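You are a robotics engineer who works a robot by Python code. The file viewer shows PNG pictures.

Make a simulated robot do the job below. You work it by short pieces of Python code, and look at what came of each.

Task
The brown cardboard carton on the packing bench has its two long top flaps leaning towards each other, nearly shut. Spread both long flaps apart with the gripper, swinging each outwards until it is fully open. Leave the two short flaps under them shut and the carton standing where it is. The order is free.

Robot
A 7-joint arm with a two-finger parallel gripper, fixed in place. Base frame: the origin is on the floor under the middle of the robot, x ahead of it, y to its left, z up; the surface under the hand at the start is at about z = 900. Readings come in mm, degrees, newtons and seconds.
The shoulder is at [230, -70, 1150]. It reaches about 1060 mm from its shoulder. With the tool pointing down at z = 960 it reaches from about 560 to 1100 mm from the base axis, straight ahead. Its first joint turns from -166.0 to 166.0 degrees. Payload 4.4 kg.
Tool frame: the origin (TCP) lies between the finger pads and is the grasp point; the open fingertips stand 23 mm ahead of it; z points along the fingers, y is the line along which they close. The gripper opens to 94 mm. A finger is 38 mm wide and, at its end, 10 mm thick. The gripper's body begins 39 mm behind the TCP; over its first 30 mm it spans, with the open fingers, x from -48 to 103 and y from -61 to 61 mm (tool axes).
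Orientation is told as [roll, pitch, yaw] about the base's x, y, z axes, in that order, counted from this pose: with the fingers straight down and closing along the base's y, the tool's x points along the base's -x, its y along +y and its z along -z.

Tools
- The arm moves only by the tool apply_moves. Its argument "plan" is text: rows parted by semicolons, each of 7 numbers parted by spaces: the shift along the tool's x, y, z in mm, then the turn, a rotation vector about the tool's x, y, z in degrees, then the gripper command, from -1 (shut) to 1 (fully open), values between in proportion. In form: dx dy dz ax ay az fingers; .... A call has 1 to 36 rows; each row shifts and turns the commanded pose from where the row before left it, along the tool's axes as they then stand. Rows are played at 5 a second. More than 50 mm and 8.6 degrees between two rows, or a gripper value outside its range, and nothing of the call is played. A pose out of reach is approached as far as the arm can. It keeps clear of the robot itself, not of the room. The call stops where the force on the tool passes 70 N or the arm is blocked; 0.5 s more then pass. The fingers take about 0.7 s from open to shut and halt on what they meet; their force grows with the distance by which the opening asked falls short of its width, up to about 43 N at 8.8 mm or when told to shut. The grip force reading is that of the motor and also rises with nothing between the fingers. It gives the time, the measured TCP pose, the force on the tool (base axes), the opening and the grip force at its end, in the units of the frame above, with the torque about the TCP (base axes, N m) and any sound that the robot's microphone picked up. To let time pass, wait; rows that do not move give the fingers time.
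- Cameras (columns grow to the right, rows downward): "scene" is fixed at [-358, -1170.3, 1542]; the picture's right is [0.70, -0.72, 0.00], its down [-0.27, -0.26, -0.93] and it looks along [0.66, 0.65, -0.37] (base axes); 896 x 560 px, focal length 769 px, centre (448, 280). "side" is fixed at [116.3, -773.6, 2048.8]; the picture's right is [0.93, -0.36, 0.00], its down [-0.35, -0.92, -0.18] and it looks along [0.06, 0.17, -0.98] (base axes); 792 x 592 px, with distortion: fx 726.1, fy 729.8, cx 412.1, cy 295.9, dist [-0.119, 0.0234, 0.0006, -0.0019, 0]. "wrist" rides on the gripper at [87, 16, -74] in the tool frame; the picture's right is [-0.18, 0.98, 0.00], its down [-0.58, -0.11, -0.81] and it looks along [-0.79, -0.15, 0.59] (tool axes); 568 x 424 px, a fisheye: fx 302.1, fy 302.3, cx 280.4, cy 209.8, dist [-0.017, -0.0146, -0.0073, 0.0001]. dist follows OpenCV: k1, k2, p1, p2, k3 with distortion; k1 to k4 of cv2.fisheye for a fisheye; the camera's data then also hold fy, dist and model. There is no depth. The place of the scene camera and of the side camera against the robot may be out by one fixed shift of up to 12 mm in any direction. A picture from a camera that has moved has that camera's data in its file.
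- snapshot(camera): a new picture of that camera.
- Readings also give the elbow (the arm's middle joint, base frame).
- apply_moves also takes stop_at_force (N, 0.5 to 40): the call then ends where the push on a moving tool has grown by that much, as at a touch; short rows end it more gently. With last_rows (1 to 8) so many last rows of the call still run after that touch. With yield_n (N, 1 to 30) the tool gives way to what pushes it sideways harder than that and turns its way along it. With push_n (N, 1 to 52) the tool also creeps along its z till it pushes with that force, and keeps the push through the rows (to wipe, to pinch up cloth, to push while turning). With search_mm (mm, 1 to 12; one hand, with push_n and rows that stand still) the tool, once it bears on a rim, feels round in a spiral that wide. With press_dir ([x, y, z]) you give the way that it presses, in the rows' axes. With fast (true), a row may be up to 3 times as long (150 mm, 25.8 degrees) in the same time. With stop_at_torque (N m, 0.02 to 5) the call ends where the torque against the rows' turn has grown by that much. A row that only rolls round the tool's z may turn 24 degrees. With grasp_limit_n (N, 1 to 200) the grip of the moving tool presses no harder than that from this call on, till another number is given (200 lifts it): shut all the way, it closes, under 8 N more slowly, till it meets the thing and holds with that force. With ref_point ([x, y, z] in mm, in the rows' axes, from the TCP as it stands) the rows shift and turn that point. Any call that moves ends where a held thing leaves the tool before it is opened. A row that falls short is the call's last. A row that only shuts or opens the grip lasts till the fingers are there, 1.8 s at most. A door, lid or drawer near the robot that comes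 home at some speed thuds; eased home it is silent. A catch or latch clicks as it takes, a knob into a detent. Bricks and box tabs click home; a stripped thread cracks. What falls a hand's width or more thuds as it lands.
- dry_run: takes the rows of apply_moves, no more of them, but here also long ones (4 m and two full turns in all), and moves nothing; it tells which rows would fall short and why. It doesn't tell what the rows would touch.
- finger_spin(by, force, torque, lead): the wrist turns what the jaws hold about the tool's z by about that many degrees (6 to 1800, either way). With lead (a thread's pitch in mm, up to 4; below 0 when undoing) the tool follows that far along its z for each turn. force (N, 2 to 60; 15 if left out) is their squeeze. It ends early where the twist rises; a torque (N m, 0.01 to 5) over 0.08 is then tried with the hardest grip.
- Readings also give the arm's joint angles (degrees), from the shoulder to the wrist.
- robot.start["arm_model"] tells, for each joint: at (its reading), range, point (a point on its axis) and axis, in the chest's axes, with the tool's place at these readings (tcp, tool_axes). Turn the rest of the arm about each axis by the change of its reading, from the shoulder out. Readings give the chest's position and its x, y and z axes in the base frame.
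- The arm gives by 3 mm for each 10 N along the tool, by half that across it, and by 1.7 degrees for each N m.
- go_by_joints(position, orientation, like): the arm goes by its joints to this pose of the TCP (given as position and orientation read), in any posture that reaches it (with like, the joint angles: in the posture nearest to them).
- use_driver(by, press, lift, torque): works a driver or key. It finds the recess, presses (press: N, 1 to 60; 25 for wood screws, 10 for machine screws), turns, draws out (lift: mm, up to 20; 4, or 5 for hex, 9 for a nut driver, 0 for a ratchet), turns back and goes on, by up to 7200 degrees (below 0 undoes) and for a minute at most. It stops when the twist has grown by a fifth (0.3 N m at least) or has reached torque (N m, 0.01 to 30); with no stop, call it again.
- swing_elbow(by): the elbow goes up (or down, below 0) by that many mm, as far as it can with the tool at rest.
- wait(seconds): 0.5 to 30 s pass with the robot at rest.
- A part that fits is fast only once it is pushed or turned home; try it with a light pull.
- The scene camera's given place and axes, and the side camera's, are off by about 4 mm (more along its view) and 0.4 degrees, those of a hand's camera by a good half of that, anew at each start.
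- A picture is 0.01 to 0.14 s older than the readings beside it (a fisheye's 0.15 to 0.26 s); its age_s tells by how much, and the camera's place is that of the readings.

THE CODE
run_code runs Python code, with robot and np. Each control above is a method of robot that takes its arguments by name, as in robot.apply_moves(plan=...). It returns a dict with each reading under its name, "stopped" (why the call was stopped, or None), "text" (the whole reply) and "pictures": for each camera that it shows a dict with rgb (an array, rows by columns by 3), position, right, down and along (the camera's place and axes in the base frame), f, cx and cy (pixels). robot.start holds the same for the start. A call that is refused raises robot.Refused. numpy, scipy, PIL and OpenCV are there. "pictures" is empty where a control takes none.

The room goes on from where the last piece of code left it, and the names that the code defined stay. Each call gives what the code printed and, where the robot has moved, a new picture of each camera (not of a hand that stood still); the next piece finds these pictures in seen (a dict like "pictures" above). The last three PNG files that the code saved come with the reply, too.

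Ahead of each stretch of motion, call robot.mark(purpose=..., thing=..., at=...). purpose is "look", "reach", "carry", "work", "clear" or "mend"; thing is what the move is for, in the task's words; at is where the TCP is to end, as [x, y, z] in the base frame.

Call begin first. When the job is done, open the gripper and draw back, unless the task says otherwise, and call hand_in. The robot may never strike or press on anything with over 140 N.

Request:
begin()

```text
The code runs in /workdir/runs/start0.
time: 0.0
position: [197.5, -533.1, 1340.4]
orientation: [0.0, 0.1, 0.1]
contact_force: [-0.2, -0.4, 1.0]
torque: [-0.04, -0.03, -0.02]
grip_width: 93.8
finger_force: 0.0
joint angles: [92.5, 2.1, -1.6, 107.2, 0.1, 70.8, -94.1]
elbow: [225.9, -127.3, 1615.1]
chest position: [231.2, -0.0, 1149.1]
chest axes: [[1.0, -0.0002, -0.0008], [0.0002, 1.0, 0.0008], [0.0008, -0.0008, 1.0]]
at 0 s; pictures: scene, wrist, side
```

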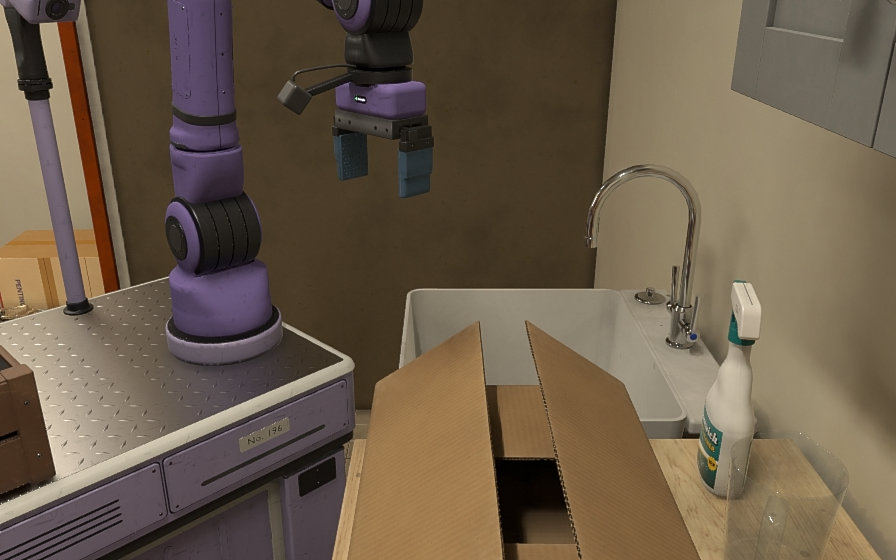

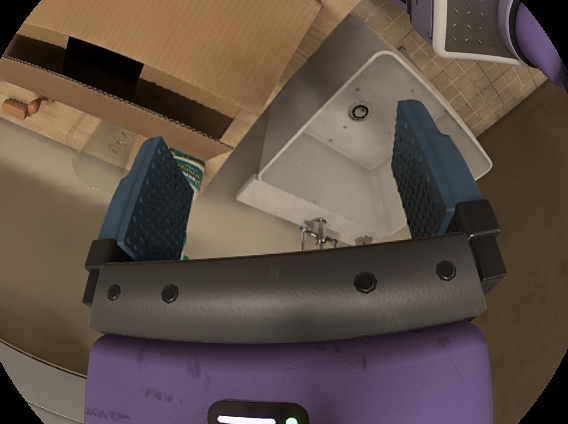

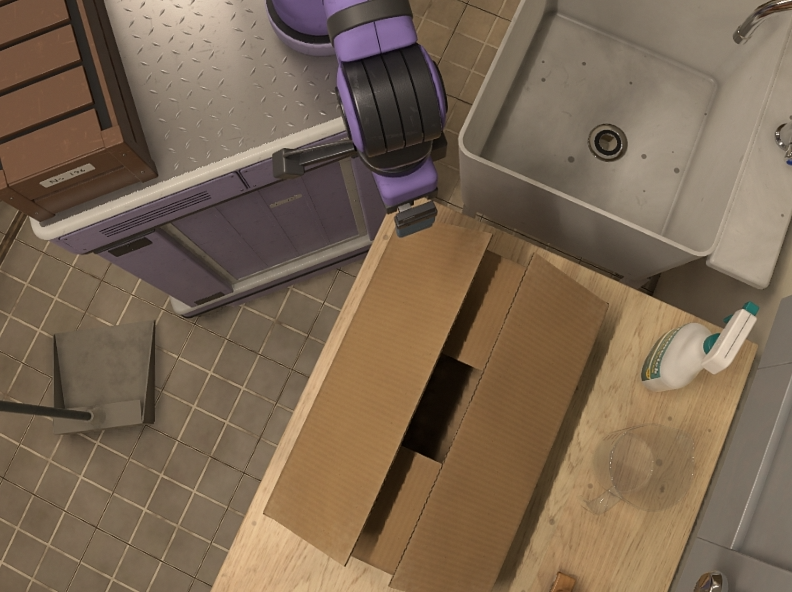

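```python
from PIL import Image
import cv2
s=robot.start
print({k:v for k,v in s.items() if k not in('pictures',)})
for n,p in s['pictures'].items():
    print(n,{k:v for k,v in p.items() if k!='rgb'})
    im=Image.fromarray(p['rgb']); im.resize((im.width*2,im.height*2),Image.LANCZOS).save(f'{n}0.png')
```

```text
{'stopped': None, 'text': 'time: 0.0\nposition: [197.5, -533.1, 1340.4]\norientation: [0.0, 0.1, 0.1]\ncontact_force: [-0.2, -0.4, 1.0]\ntorque: [-0.04, -0.03, -0.02]\ngrip_width: 93.8\nfinger_force: 0.0\njoint angles: [92.5, 2.1, -1.6, 107.2, 0.1, 70.8, -94.1]\nelbow: [225.9, -127.3, 1615.1]\nchest position: [231.2, -0.0, 1149.1]\nchest axes: [[1.0, -0.0002, -0.0008], [0.0002, 1.0, 0.0008], [0.0008, -0.0008, 1.0]]', 'time': 0.0, 'position': [197.5, -533.1, 1340.4], 'orientation': [0.0, 0.1, 0.1], 'contact_force': [-0.2, -0.4, 1.0], 'torque': [-0.04, -0.03, -0.02], 'grip_width': 93.8, 'finger_force': 0.0, 'joint angles': [92.5, 2.1, -1.6, 107.2, 0.1, 70.8, -94.1], 'elbow': [225.9, -127.3, 1615.1], 'chest position': [231.2, -0.0, 1149.1], 'chest axes': [[1.0, -0.0002, -0.0008], [0.0002, 1.0, 0.0008], [0.0008, -0.0008, 1.0]], 'arm_model': {'at': [92.49, 2.05, -1.58, 107.17, 0.06, 70.79, -94.07], 'range': [[-164.0, 164.0], [-84.0, 118.0], [-147.0, 147.0], [2.0, 147.0], [-164.0, 164.0], [-115.0, 115.0], [-172.0, 172.0]], 'point': [[-0.8, -69.2, -159.5], [-0.9, -69.1, 0.5], [-1.2, -74.0, 140.4], [-4.9, -127.1, 465.2], [-14.8, -265.5, 461.2], [-33.6, -530.5, 368.8], [-33.5, -530.6, 298.8]], 'axis': [[0.0008, -0.0008, -1.0], [0.9991, -0.0434, 0.0008], [-0.0023, -0.035, 0.9994], [0.9975, -0.0709, -0.0002], [-0.067, -0.9421, -0.3285], [0.9975, -0.0712, 0.0008], [0.0007, -0.0007, -1.0]], 'slides': [False, False, False, False, False, False, False], 'tcp': [-33.5, -530.6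, 191.8], 'tool_axes': [[-1.0, 0.0002, -0.0007], [0.0002, 1.0, -0.0007], [0.0007, -0.0007, -1.0]]}}
scene {'position': array([ -358. , -1170.3,  1542. ]), 'right': array([ 0.6982, -0.7159,  0.    ]), 'down': array([-0.2669, -0.2603, -0.9279]), 'along': array([ 0.6643,  0.6479, -0.3728]), 'f': 769.3, 'cx': 448.0, 'cy': 280.0, 'age_s': 0.038}
wrist {'position': array([ 111.6, -516. , 1413.4]), 'right': array([0.1846, 0.9828, 0.0011]), 'down': array([ 0.582 , -0.1102,  0.8056]), 'along': array([ 0.792 , -0.148 , -0.5924]), 'f': 302.1, 'cx': 280.4, 'cy': 209.8, 'fy': 302.3, 'dist': array([-0.017 , -0.0146, -0.0073,  0.0001]), 'model': 'fisheye', 'age_s': 0.251}
side {'position': array([ 116.3, -773.6, 2048.8]), 'right': array([ 0.9348, -0.3551,  0.    ]), 'down': array([-0.3493, -0.9195, -0.1801]), 'along': array([ 0.0639,  0.1683, -0.9837]), 'f': 726.1, 'cx': 412.1, 'cy': 295.9, 'fy': 729.8, 'dist': array([-0.119 ,  0.0234,  0.0006, -0.0019,  0.    ]), 'model': 'radial', 'age_s': 0.037}
at 0 s; pictures: scene0.png, wrist0.png, side0.png
```

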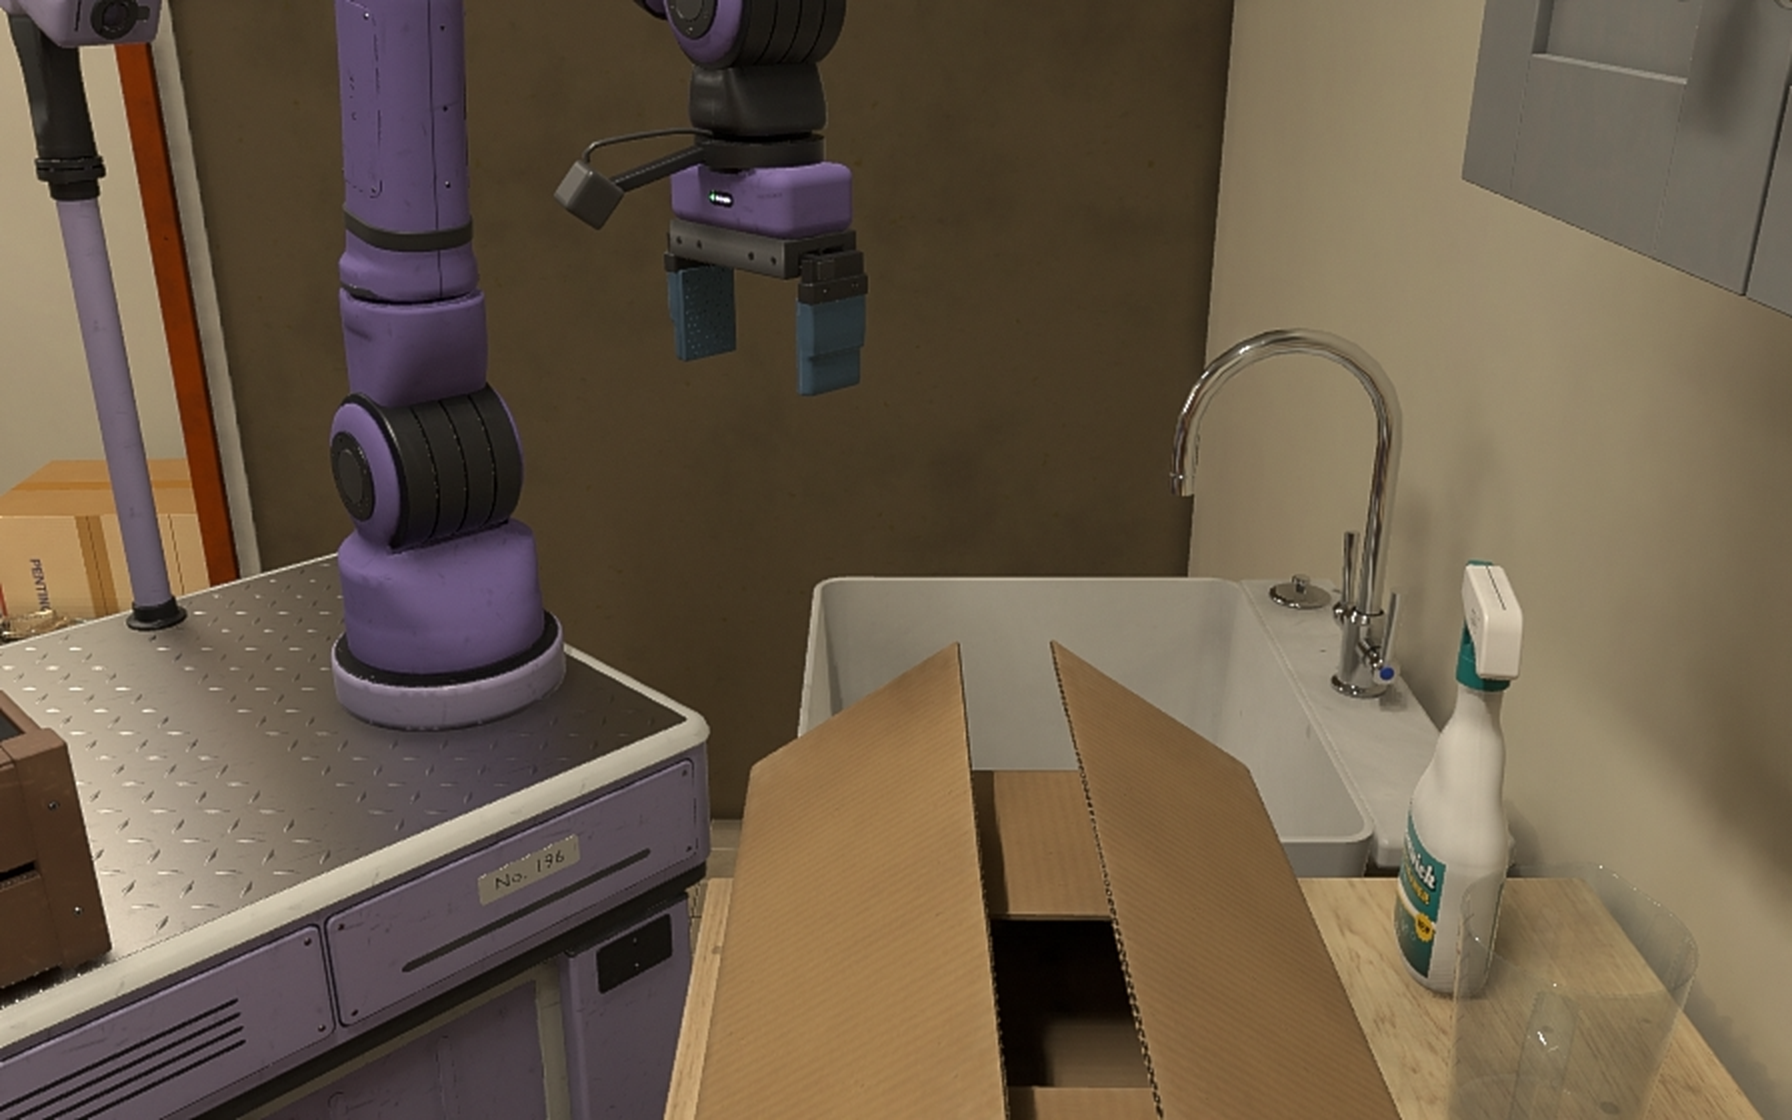

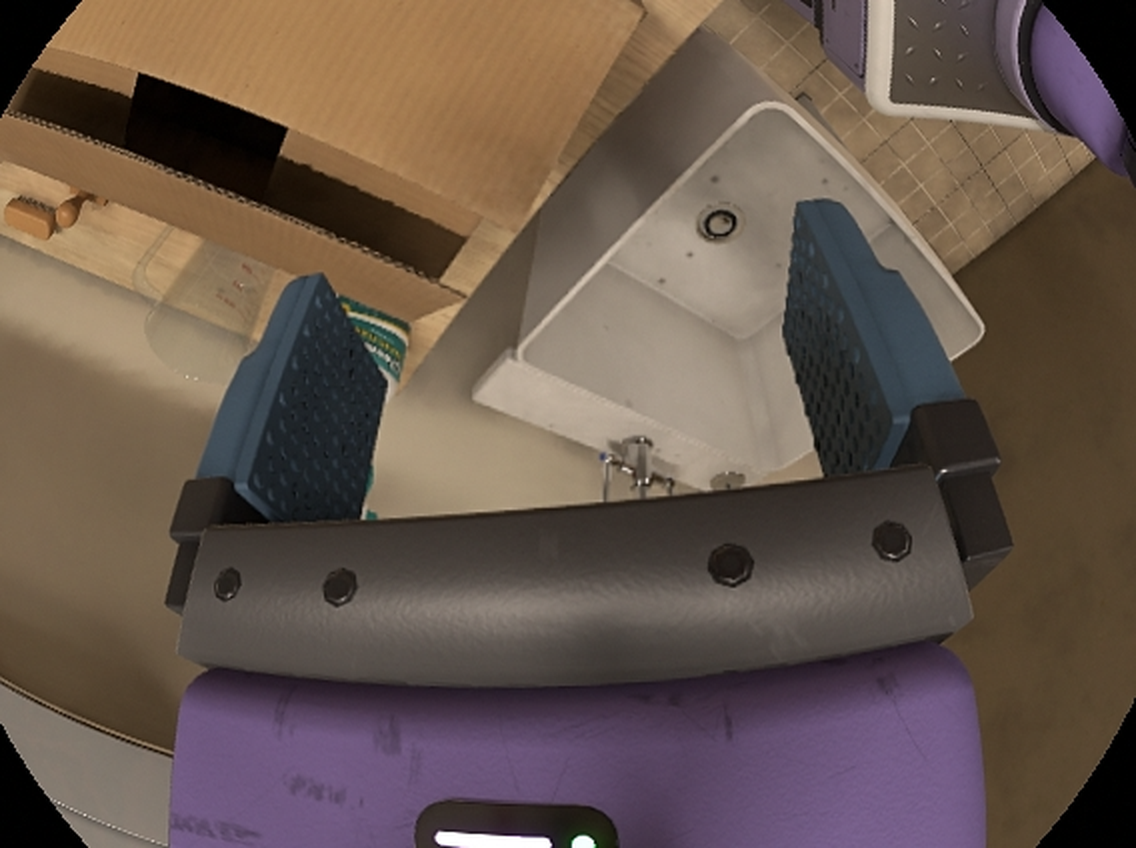

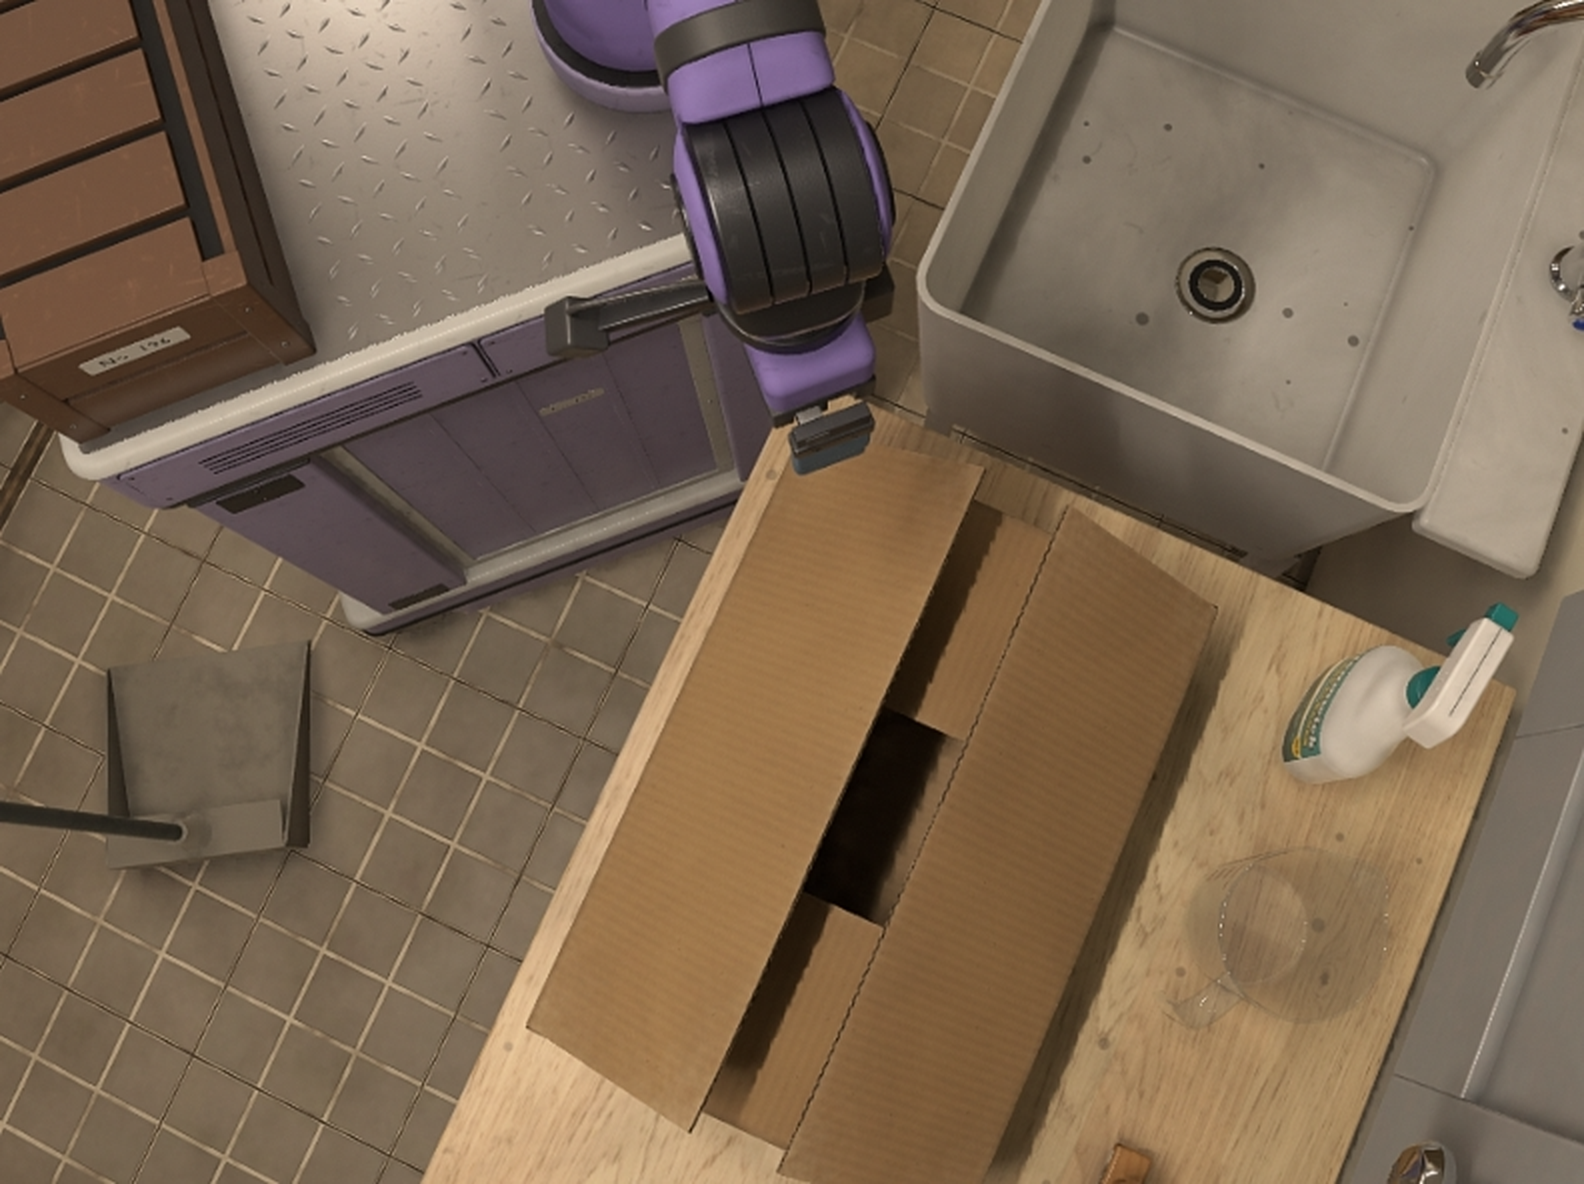

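```python
P=s['pictures']
def ray(p,u,v):
    K=np.array([[p['f'],0,p['cx']],[0,p.get('fy',p['f']),p['cy']],[0,0,1.]])
    pt=np.array([[[u,v]]],float)
    m=p.get('model')
    if m=='fisheye': x,y=cv2.fisheye.undistortPoints(pt,K,np.array(p['dist']))[0,0]
    elif m=='radial': x,y=cv2.undistortPoints(pt,K,np.array(p['dist']))[0,0]
    else: x,y=(u-p['cx'])/p['f'],(v-p['cy'])/p['f']
    d=x*np.array(p['right'])+y*np.array(p['down'])+np.array(p['along'])
    return np.array(p['position']),d/np.linalg.norm(d)
def proj(p,X):
    X=np.atleast_2d(np.array(X,float))-p['position']
    c=np.stack([X@p['right'],X@p['down'],X@p['along']],1)
    K=np.array([[p['f'],0,p['cx']],[0,p.get('fy',p['f']),p['cy']],[0,0,1.]])
    m=p.get('model')
    if m=='fisheye': return cv2.fisheye.projectPoints(c[None],np.zeros(3),np.zeros(3),K,np.array(p['dist']))[0][0]
    return cv2.projectPoints(c,np.zeros(3),np.zeros(3),K,np.array(p['dist']) if m else None)[0][:,0]
def tri(*rs):
    A=np.zeros((3,3));b=np.zeros(3)
    for o,d in rs:
        M=np.eye(3)-np.outer(d,d);A+=M;b+=M@o
    X=np.linalg.solve(A,b)
    return X.round(1),[round(float(np.linalg.norm(np.cross(X-o,d))),1) for o,d in rs]
def atz(r,z):
    o,d=r; return o+d*(z-o[2])/d[2]
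r2=lambda n,u,v: ray(P[n],(u+.5)/2-.5,(v+.5)/2-.5)
print('Ltip far',tri(r2('scene',958,642),r2('side',983,467)))
print('Rtip far',tri(r2('scene',1053,640),r2('side',1068,506)),tri(r2('scene',1053,640),r2('side',1068,506),r2('wrist',465,297)))
print('Rhinge far',tri(r2('scene',1249,768),r2('side',1216,607)))
print('Lhinge far',tri(r2('scene',751,769),r2('wrist',645,10)))
print('bench corner',tri(r2('scene',1582,879),r2('side',1514,689)))
print('bottle top',tri(r2('scene',1480,563),r2('side',1503,610)))
def crop(n,box,k,name,pp=None):
    im=Image.fromarray((pp or P)[n]['rgb']).crop(box); im.resize((im.width*k,im.height*k),Image.BICUBIC).save(name)
crop('side',(480,280,792,592),4,'a.png');crop('scene',(600,260,896,560),4,'b.png');crop('wrist',(0,0,340,230),4,'c.png')
```

```text
Ltip far (array([ 303.8, -576.9, 1129.5]), [1.8, 1.8])
Rtip far (array([ 345.5, -620.9, 1131.2]), [1.5, 1.5]) (array([ 346. , -621. , 1132.3]), [1.5, 2.0, 1.8])
Rhinge far (array([ 441.7, -711.8, 1035.5]), [2.8, 2.8])
Lhinge far (array([ 212.2, -482.6, 1037.7]), [1.6, 1.6])
bench corner (array([ 693.7, -854.1,  895.4]), [1.8, 1.8])
bottle top (array([ 575. , -789. , 1164.5]), [3.4, 3.4])
at 0 s; pictures: a.png, b.png, c.png
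```

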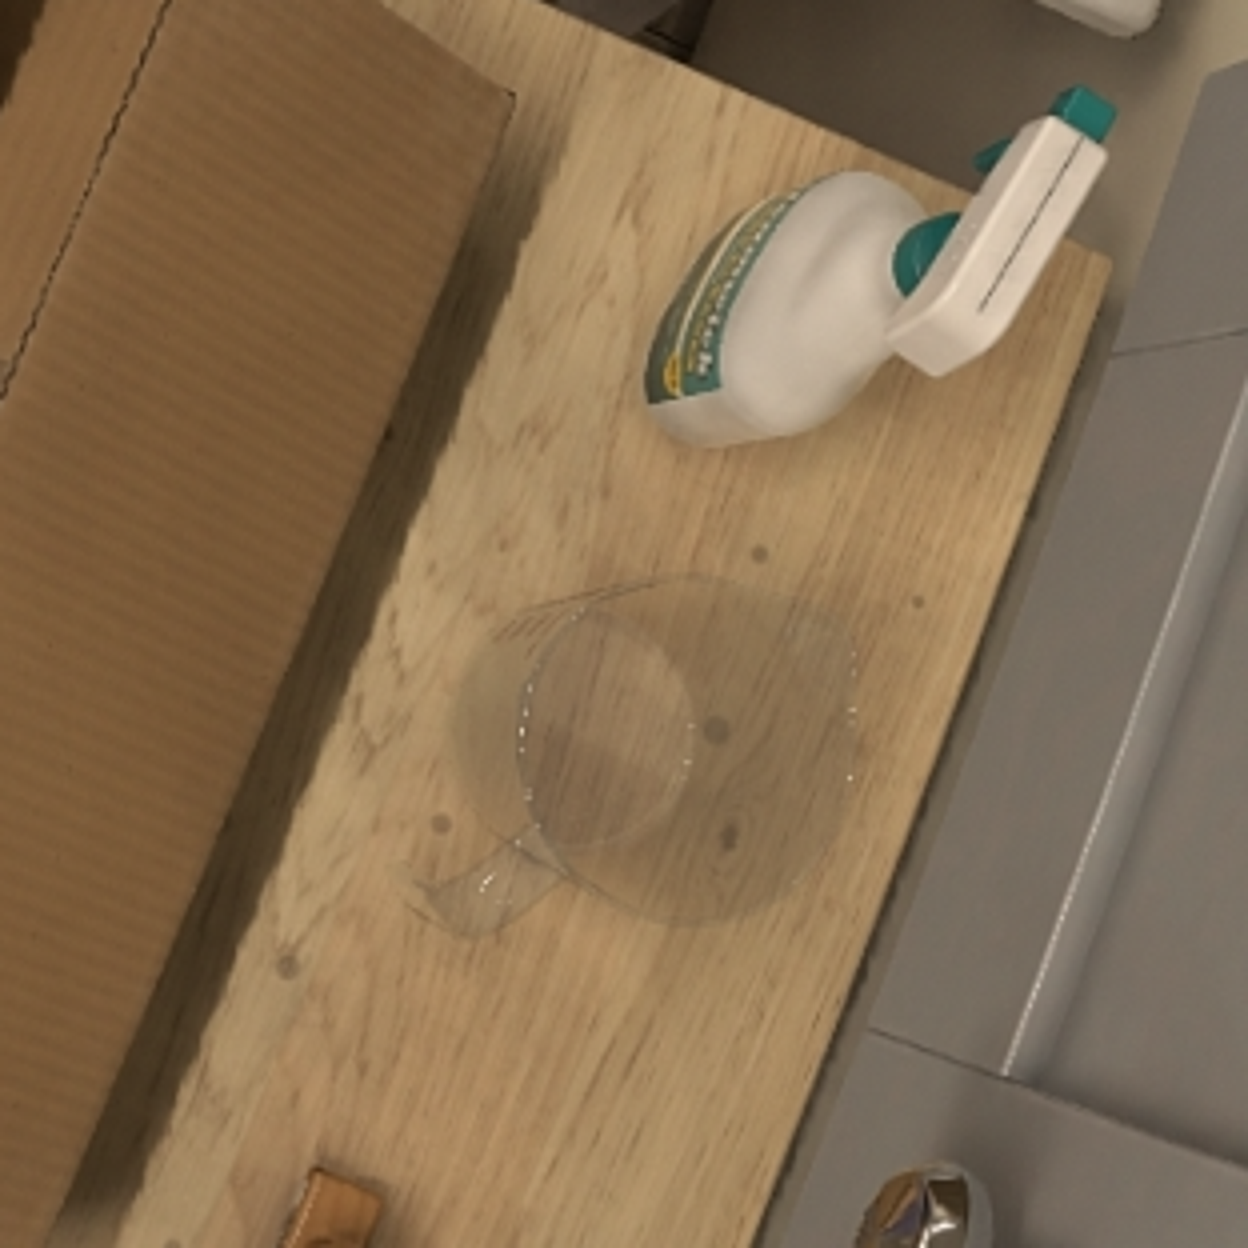

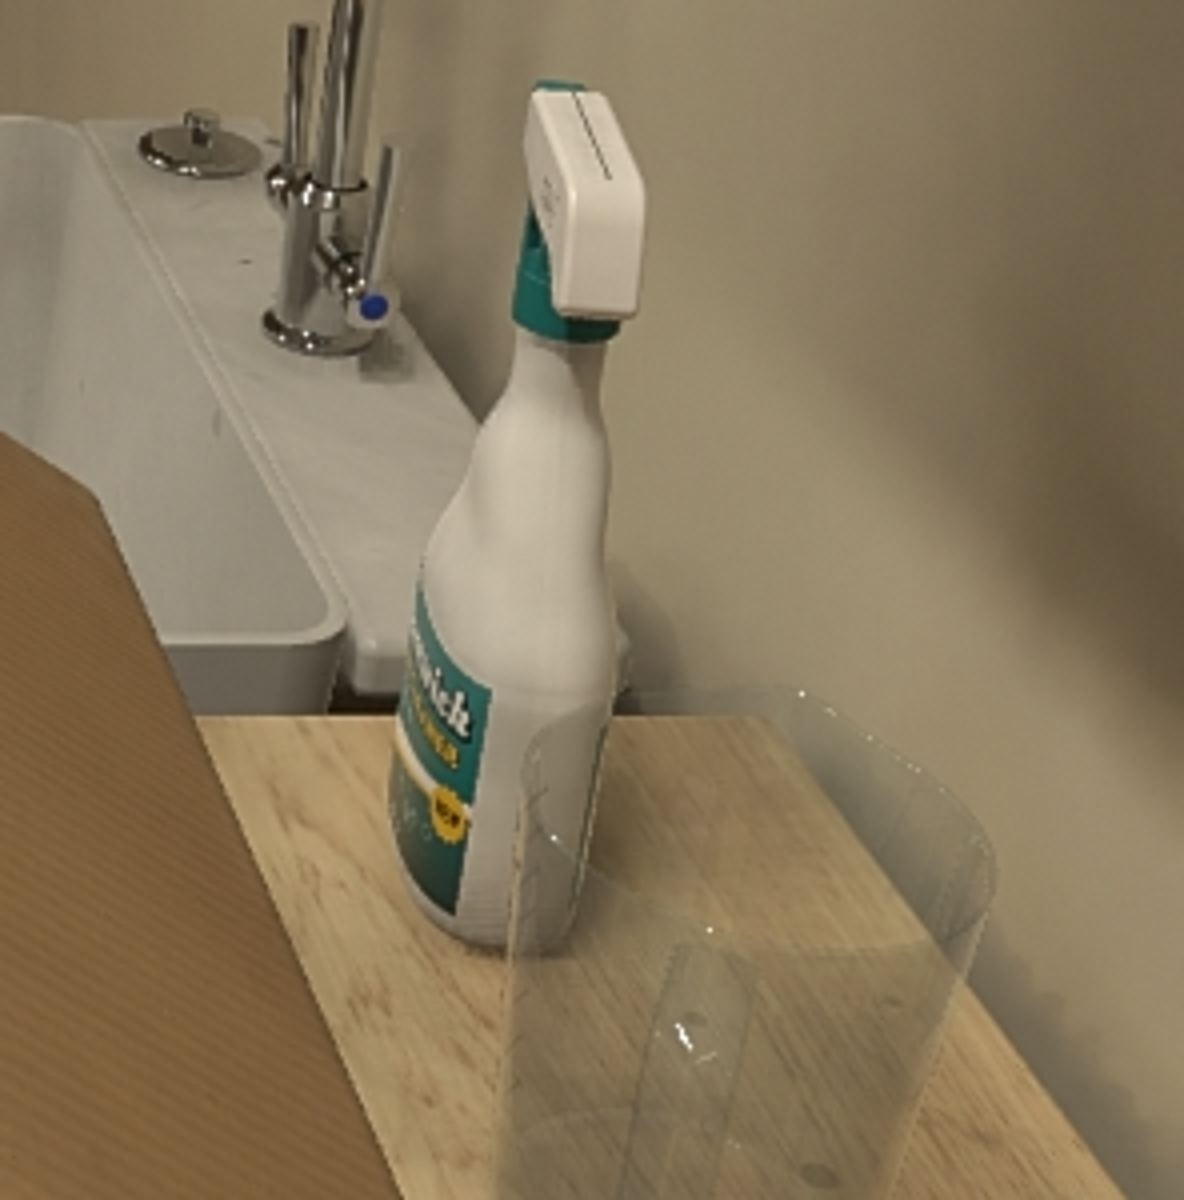

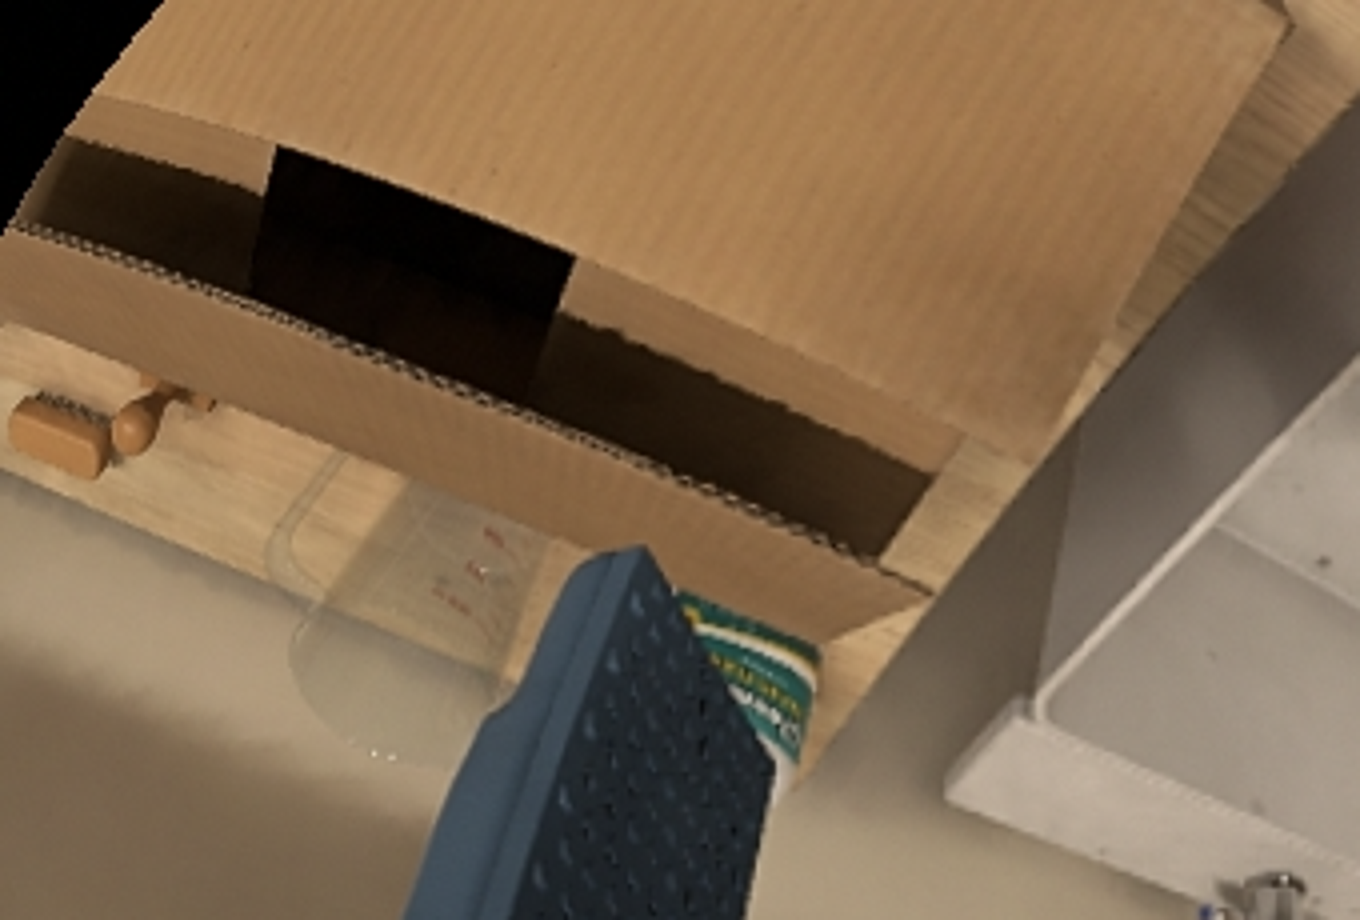

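```python
Ltf=atz(r2('side',983,467),1131);Rtf=atz(r2('side',1068,506),1131);Rhf=atz(r2('side',1216,607),1037)
Lhn=atz(r2('side',527,1027),1037);Ltn=atz(r2('side',692,1131),1131);Rtn=atz(r2('side',779,1170),1131)
for n in 'Ltf Rtf Rhf Lhn Ltn Rtn'.split(): print(n,eval(n).round(1))
a=(Ltf-Ltn)+(Rtf-Rtn);print(np.linalg.norm(a)/2);a/=np.linalg.norm(a);print(a,np.degrees(np.arctan2(a[1],a[0])))
b=np.array([a[1],-a[0],0]) # to the right flap
C=(Ltf+Rtf+Ltn+Rtn)/4;C[2]=0;print(C)
loc=lambda X:np.array([(X-C)@a,(X-C)@b,X[2]]).round(1)
for n in 'Ltf Rtf Rhf Lhn Ltn Rtn'.split(): print(n,loc(eval(n)))
for X in ([303.8,-576.9,1129.5],[346,-621,1132],[441.7,-711.8,1035.5],[212.2,-482.6,1037.7],[693.7,-854.1,895.4],[575,-789,1164]): print(loc(np.array(X)))
sd=lambda u,v: ray(P['side'],480+u/4,280+v/4); sc=lambda u,v: ray(P['scene'],600+u/4,260+v/4)
print('bottle base left',loc(atz(sd(645,380),900)),loc(atz(sc(392,830),905)))
print('jug base c',loc(atz(sd(605,730),900)), loc(atz(sd(520,730),900)))
print('jug spout',loc(tri(sd(850,630),sc(795,688))[0]),tri(sd(850,630),sc(795,688)))
for z in (1040,1060,1080):
    print(z,'jug rim left',loc(atz(sd(535,660),z)),loc(atz(sc(522,780),z)),'right',loc(atz(sd(840,820),z)),loc(atz(sc(997,870),z)),'handle',loc(atz(sd(420,890),z)))
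print('cab corner', [loc(atz(r2('scene',1463,180),z)) for z in (1350,1400,1450)])
print('cab door split',tri(r2('scene',1746,293),r2('side',1393,1075)),loc(tri(r2('scene',1746,293),r2('side',1393,1075))[0]))
print('cab corner',tri(r2('scene',1463,180),r2('side',1566,597)),loc(tri(r2('scene',1463,180),r2('side',1566,597))[0]))
print('short flap edges',loc(atz(r2('side',962,742),1037)),loc(atz(r2('side',882,927),1037)),loc(atz(r2('scene',1050,919),1037)),loc(atz(r2('scene',1080,1088),1037)))
print('shoulder',loc(np.array([230,-70,1150.])),'tcp',loc(np.array(s['position'])))
print('robot deck corner',[loc(atz(r2('scene',706,730),z)) for z in (950,980)])
```

```text
Ltf [ 302.3 -575.8 1131. ]
Rtf [ 344.6 -619.7 1131. ]
Rhf [ 439.5 -709.6 1037. ]
Lhn [-113.5 -808.4 1037. ]
Ltn [ -17.9 -899.1 1131. ]
Rtn [  23.7 -939.6 1131. ]
454.0442900056974
[0.70595301 0.70825868 0.        ] 45.09341254146341
[ 163.17464835 -758.5560066     0.        ]
Ltf [ 227.6  -30.5 1131. ]
Rtf [ 226.4   30.5 1131. ]
Rhf [ 229.8  161.2 1037. ]
Lhn [-230.7 -160.8 1037. ]
Ltn [-227.4  -29.  1131. ]
Rtn [-226.7   29.  1131. ]
[ 227.9  -28.6 1129.5]
[ 226.5   32.4 1132. ]
[ 229.7  164.3 1035.5]
[ 230.1 -160.1 1037.7]
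[306.9 443.2 895.4]
[ 269.2  313.2 1164. ]
bottle base left [181.2 278.6 900. ] [225.7 279.7 905. ]
jug base c [ 47.3 314.2 900. ] [ 33.9 282.8 900. ]
jug spout [ 101.8  341.  1042.5] (array([ 476.6, -927.2, 1042.5]), [0.7, 0.7])
1040 jug rim left [  48.5  241.5 1040. ] [  60.8  247.5 1040. ] right [  40.5  361.5 1040. ] [  18.1  359.7 1040. ] handle [ -39.   234.1 1040. ]
1060 jug rim left [  46.7  236.3 1060. ] [  32.1  234.5 1060. ] right [  38.9  353.9 1060. ] [  -8.9  342.2 1060. ] handle [ -39.1  229.  1060. ]
1080 jug rim left [  44.9  231.1 1080. ] [   3.4  221.5 1080. ] right [  37.2  346.2 1080. ] [ -35.9  324.8 1080. ] handle [ -39.2  223.9 1080. ]
cab corner [array([ 699.9,  434. , 1350. ]), array([ 345.9,  300.6, 1400. ]), array([  -8.1,  167.1, 1450. ])]
cab door split (array([ 322.7, -968.9, 1403.9]), [16.9, 16.9]) [ -36.4  261.5 1403.9]
cab corner (array([ 473.2, -790. , 1420.5]), [2.4, 2.4]) [ 196.6  241.8 1420.5]
short flap edges [  68.    32.2 1037. ] [ -70.    32.2 1037. ] [  60.3   17.3 1037. ] [ -76.   17. 1037.]
shoulder [ 534.9 -438.8 1150. ] tcp [ 183.9 -134.9 1340.4]
robot deck corner [array([ 447.8, -217.1,  950. ]), array([ 391.7, -210.1,  980. ])]
at 0 s; pictures: none, as the robot has not moved
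```

```python
from scipy.spatial.transform import Rotation as Ro, Slerp
from PIL import ImageDraw
R0=np.diag([-1.,1,-1])
Rof=lambda o: Ro.from_euler('xyz',o,degrees=True).as_matrix()@R0
def overlay(p,pts,box,k,name,lines=()):
    im=Image.fromarray(p['rgb']).crop(box); im=im.resize((im.width*k,im.height*k),Image.BICUBIC); d=ImageDraw.Draw(im)
    f=lambda X:[((u+.5-box[0])*k,(v+.5-box[1])*k) for u,v in proj(p,X)]
    if len(pts):
        for u,v in f(pts): d.ellipse((u-3,v-3,u+3,v+3),outline='red')
    for L in lines: d.line(f(L),fill='cyan')
    im.save(name)
R=Rof(s['orientation']);T=np.array(s['position'])
pts=[T+R@np.array([x,y,23]) for x in(-19,19) for y in(-57,-47,47,57)]
overlay(P['scene'],pts,(300,70,460,220),6,'a.png');overlay(P['side'],pts,(350,130,480,260),7,'b.png');overlay(P['wrist'],pts,(60,60,520,300),3,'c.png')
```

```text
at 0 s; pictures: a.png, b.png, c.png
```

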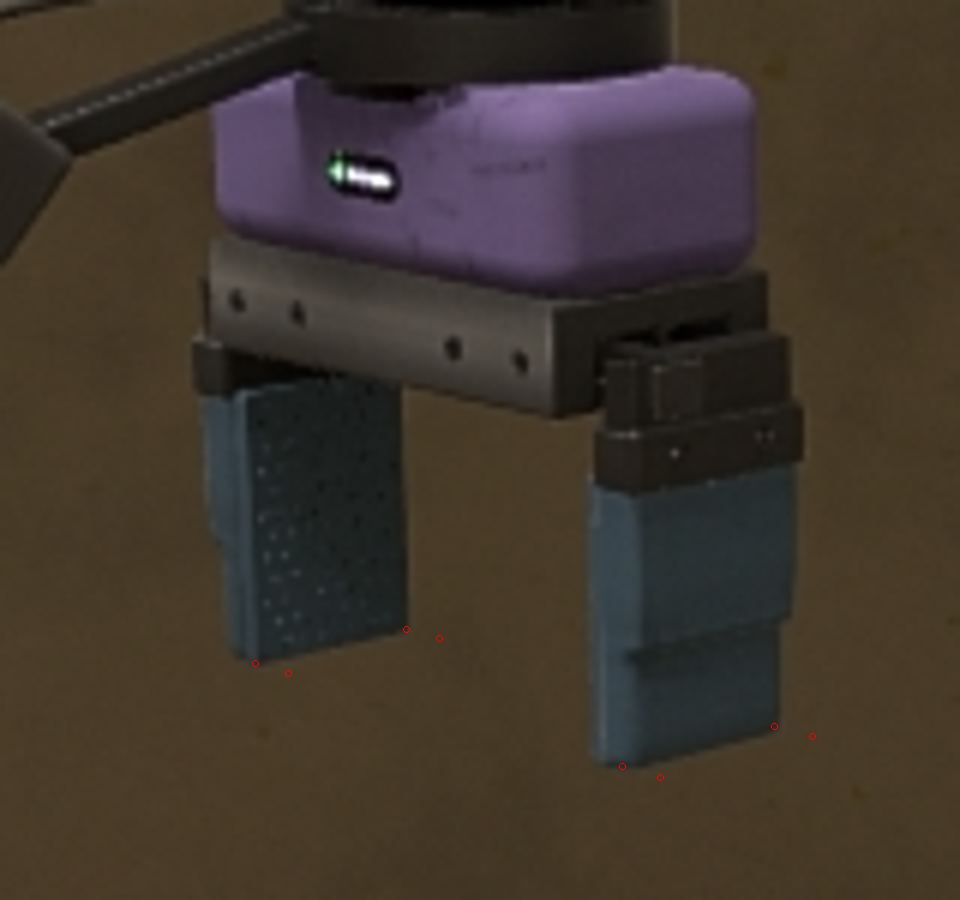

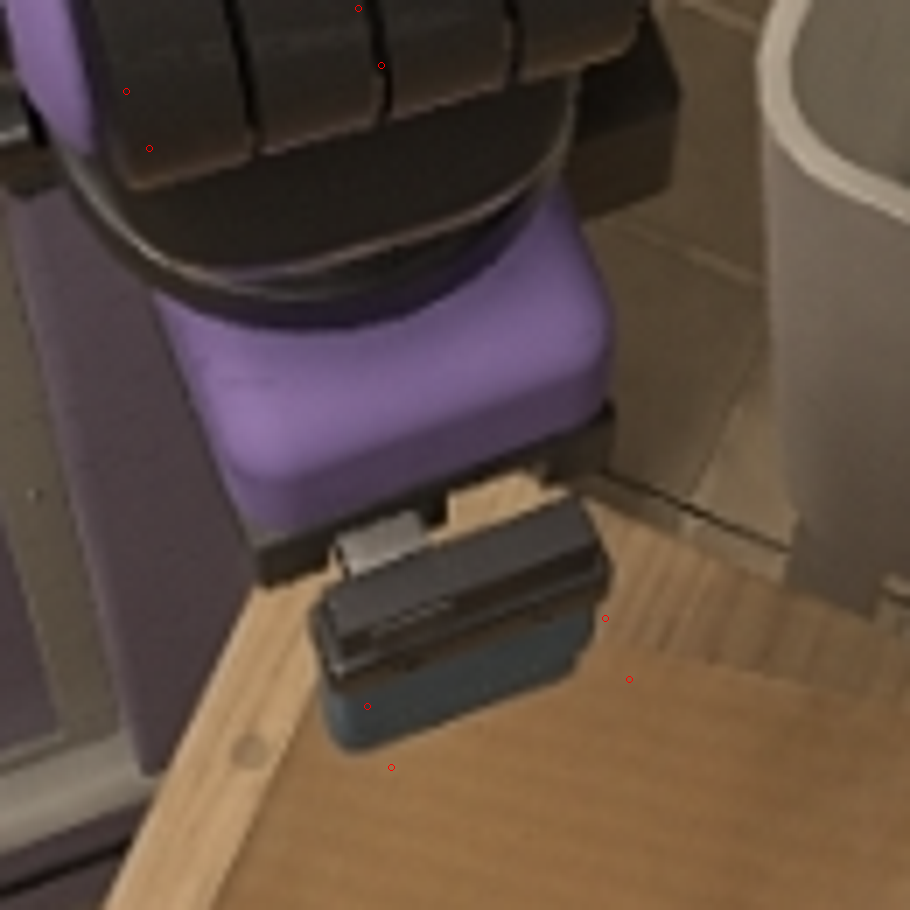

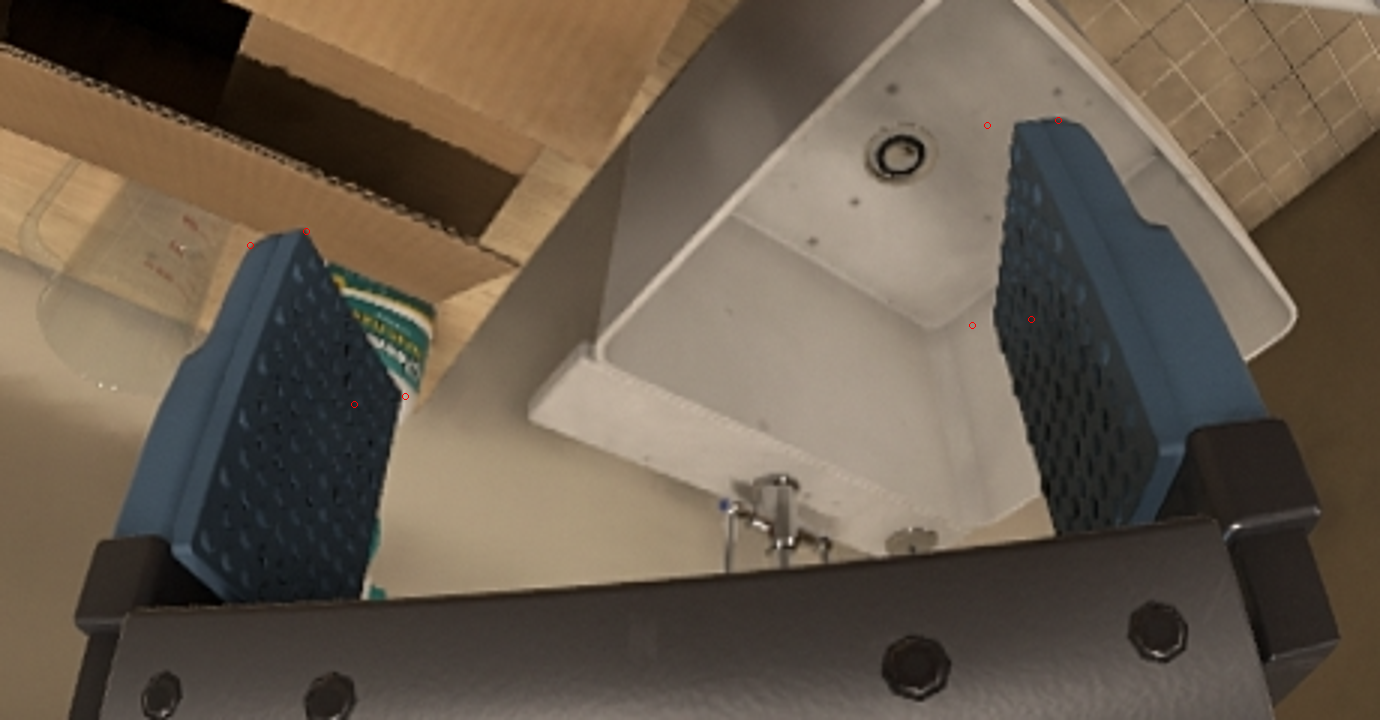

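```python
C0=C.copy(); Cr=C0+5*b   # C0: as the fixed cameras see it, Cr: robot frame
ez=np.array([0,0,1.])
W=lambda A,B,Z,c=None:(Cr if c is None else c)+A*a+B*b+Z*ez
def Rt(t): # t>0: fingers lean toward +b
    t=np.radians(t); z=np.sin(t)*b-np.cos(t)*ez; x=-a; return np.stack([x,np.cross(z,x),z],1)
def tip_pose(B,Z,t,A=0):
    R=Rt(t); return W(A,B,Z)-23*R[:,2],R
def rows(cur,poses,g):
    p,R=cur; out=[]
    gs=g if hasattr(g,'__len__') else [g]*len(poses)
    for (q,Q),gg in zip(poses,gs):
        d=R.T@(q-p); w=Ro.from_matrix(R.T@Q).as_rotvec(degrees=True)
        out.append(' '.join(f'{v:.2f}' for v in [*d,*w,gg])); p,R=q,Q
    return ';'.join(out)
pose_of=lambda r:(np.array(r['position']),Rof(r['orientation']))
HB,HZ,FL=161,1037,161
def swing(sg,ang,t=20):
    # sg -1: flap on the robot's side, +1: flap on the wall's side. u = outward from the middle
    th=np.radians(ang);tt=np.radians(t)
    e=np.array([-np.cos(th),np.sin(th)]);H=np.array([HB,HZ])
    zt=np.array([np.sin(tt),-np.cos(tt)]);n=np.array([np.cos(tt),np.sin(tt)])
    p1=H+FL*e-16*n+35*zt
    p2=H+126*e-11*n
    w=np.clip((ang-(90-t))/20,0,1)
    p=(1-w)*p1+w*p2
    return tip_pose(sg*p[0],p[1],sg*t)
def tiploc(pose):
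    X=pose[0]+23*pose[1][:,2]-Cr; return np.array([X@a,X@b,X[2]]).round(1)
for ang in range(36,181,12): print(ang,tiploc(swing(-1,ang)))
cur=pose_of(s)
pre=tip_pose(10,1158,-20)
pl=[pre,tip_pose(-13,1095,-20),swing(-1,60),swing(-1,100),swing(-1,140),swing(-1,175),tip_pose(-150,1230,0),tip_pose(-20,1100,20),swing(1,60),swing(1,100),swing(1,145)]
print(robot.dry_run(plan=rows(cur,pl,-1))['text'])
```

```text
36 [  -0.   -27.7 1093.3]
48 [  -0.   -50.2 1118.3]
60 [  -0.   -77.4 1138.1]
72 [   0.  -108.5 1151.9]
84 [  -0.  -138.6 1158.6]
96 [  -0.  -163.8 1158.5]
108 [   0.  -189.6 1153.1]
120 [  -0.  -213.7 1142.4]
132 [  -0.  -235.  1126.9]
144 [  -0.  -252.6 1107.3]
156 [   0.  -265.8 1084.5]
168 [   0.  -273.9 1059.4]
180 [  -0.  -276.7 1033.2]
every row is in reach
at 0 s; pictures: scene, wrist, side
```

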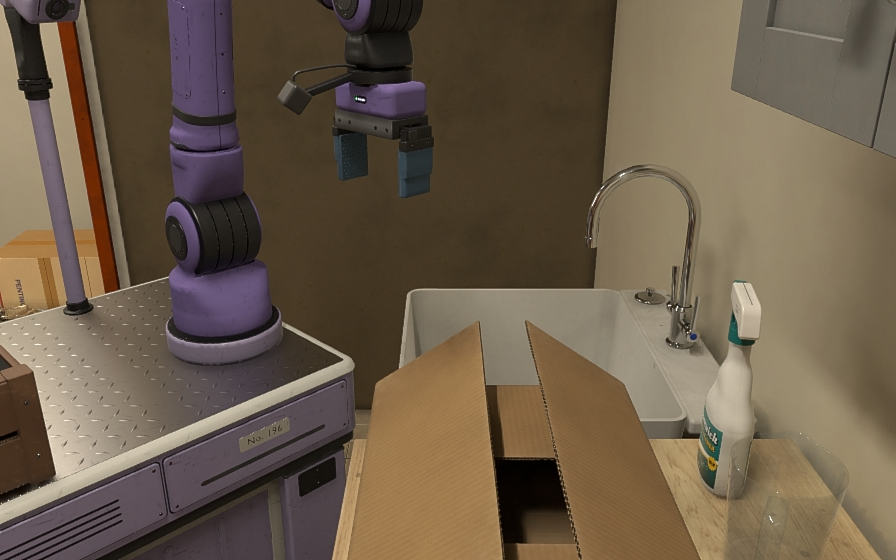

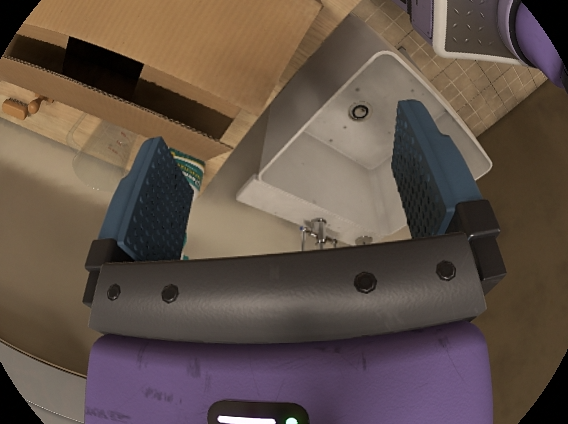

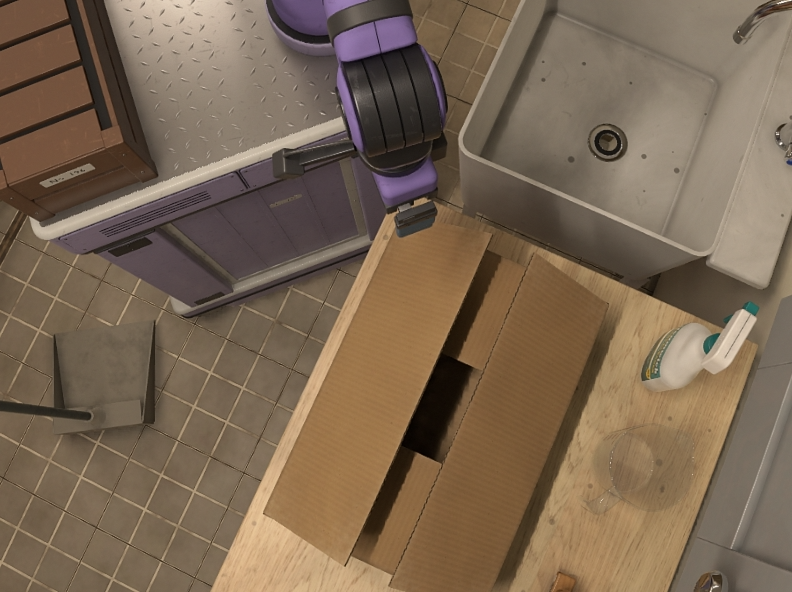

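```python
def bez(cur,goal,ctrl,n,ease=True):
    pts=[cur[0],*ctrl,goal[0]]; sl=Slerp([0,1],Ro.from_matrix([cur[1],goal[1]])); out=[]
    for i in range(1,n+1):
        u=i/n
        if ease: u=0.3*u+0.7*(3*u*u-2*u**3)
        q=[np.array(x,float) for x in pts]
        while len(q)>1: q=[(1-u)*q[j]+u*q[j+1] for j in range(len(q)-1)]
        out.append((q[0],sl(min(1,u)).as_matrix()))
    return out
pl=bez(cur,pre,[pre[0]-70*pre[1][:,2]],12)
robot.mark(purpose='reach',thing='the gap between the long flaps',at=pre[0].round().tolist())
r=robot.apply_moves(plan=rows(cur,pl,[.6,.2,-.2,-.6]+[-1]*8)); print(r['text'],tiploc(pose_of(r)))
```

```text
time: 3.5
position: [179.2, -772.3, 1180.6]
orientation: [19.8, -0.2, 44.8]
contact_force: [-0.3, 0.7, -0.5]
torque: [0.02, 0.01, 0.02]
grip_width: 0.0
finger_force: 33.2
joint angles: [92.3, 42.4, 2.7, 69.7, -15.6, 82.6, -130.8]
elbow: [218.1, -417.0, 1466.7]
joints allow a turn about the tool's z of: [350.0, -50.0]
chest position: [230.9, -2.3, 1149.6]
chest axes: [[1.0, 0.0, -0.0007], [0.0, 1.0, 0.0014], [0.0007, -0.0014, 1.0]] [   1.7    8.3 1159. ]
at 4 s; pictures: scene, wrist, side
```

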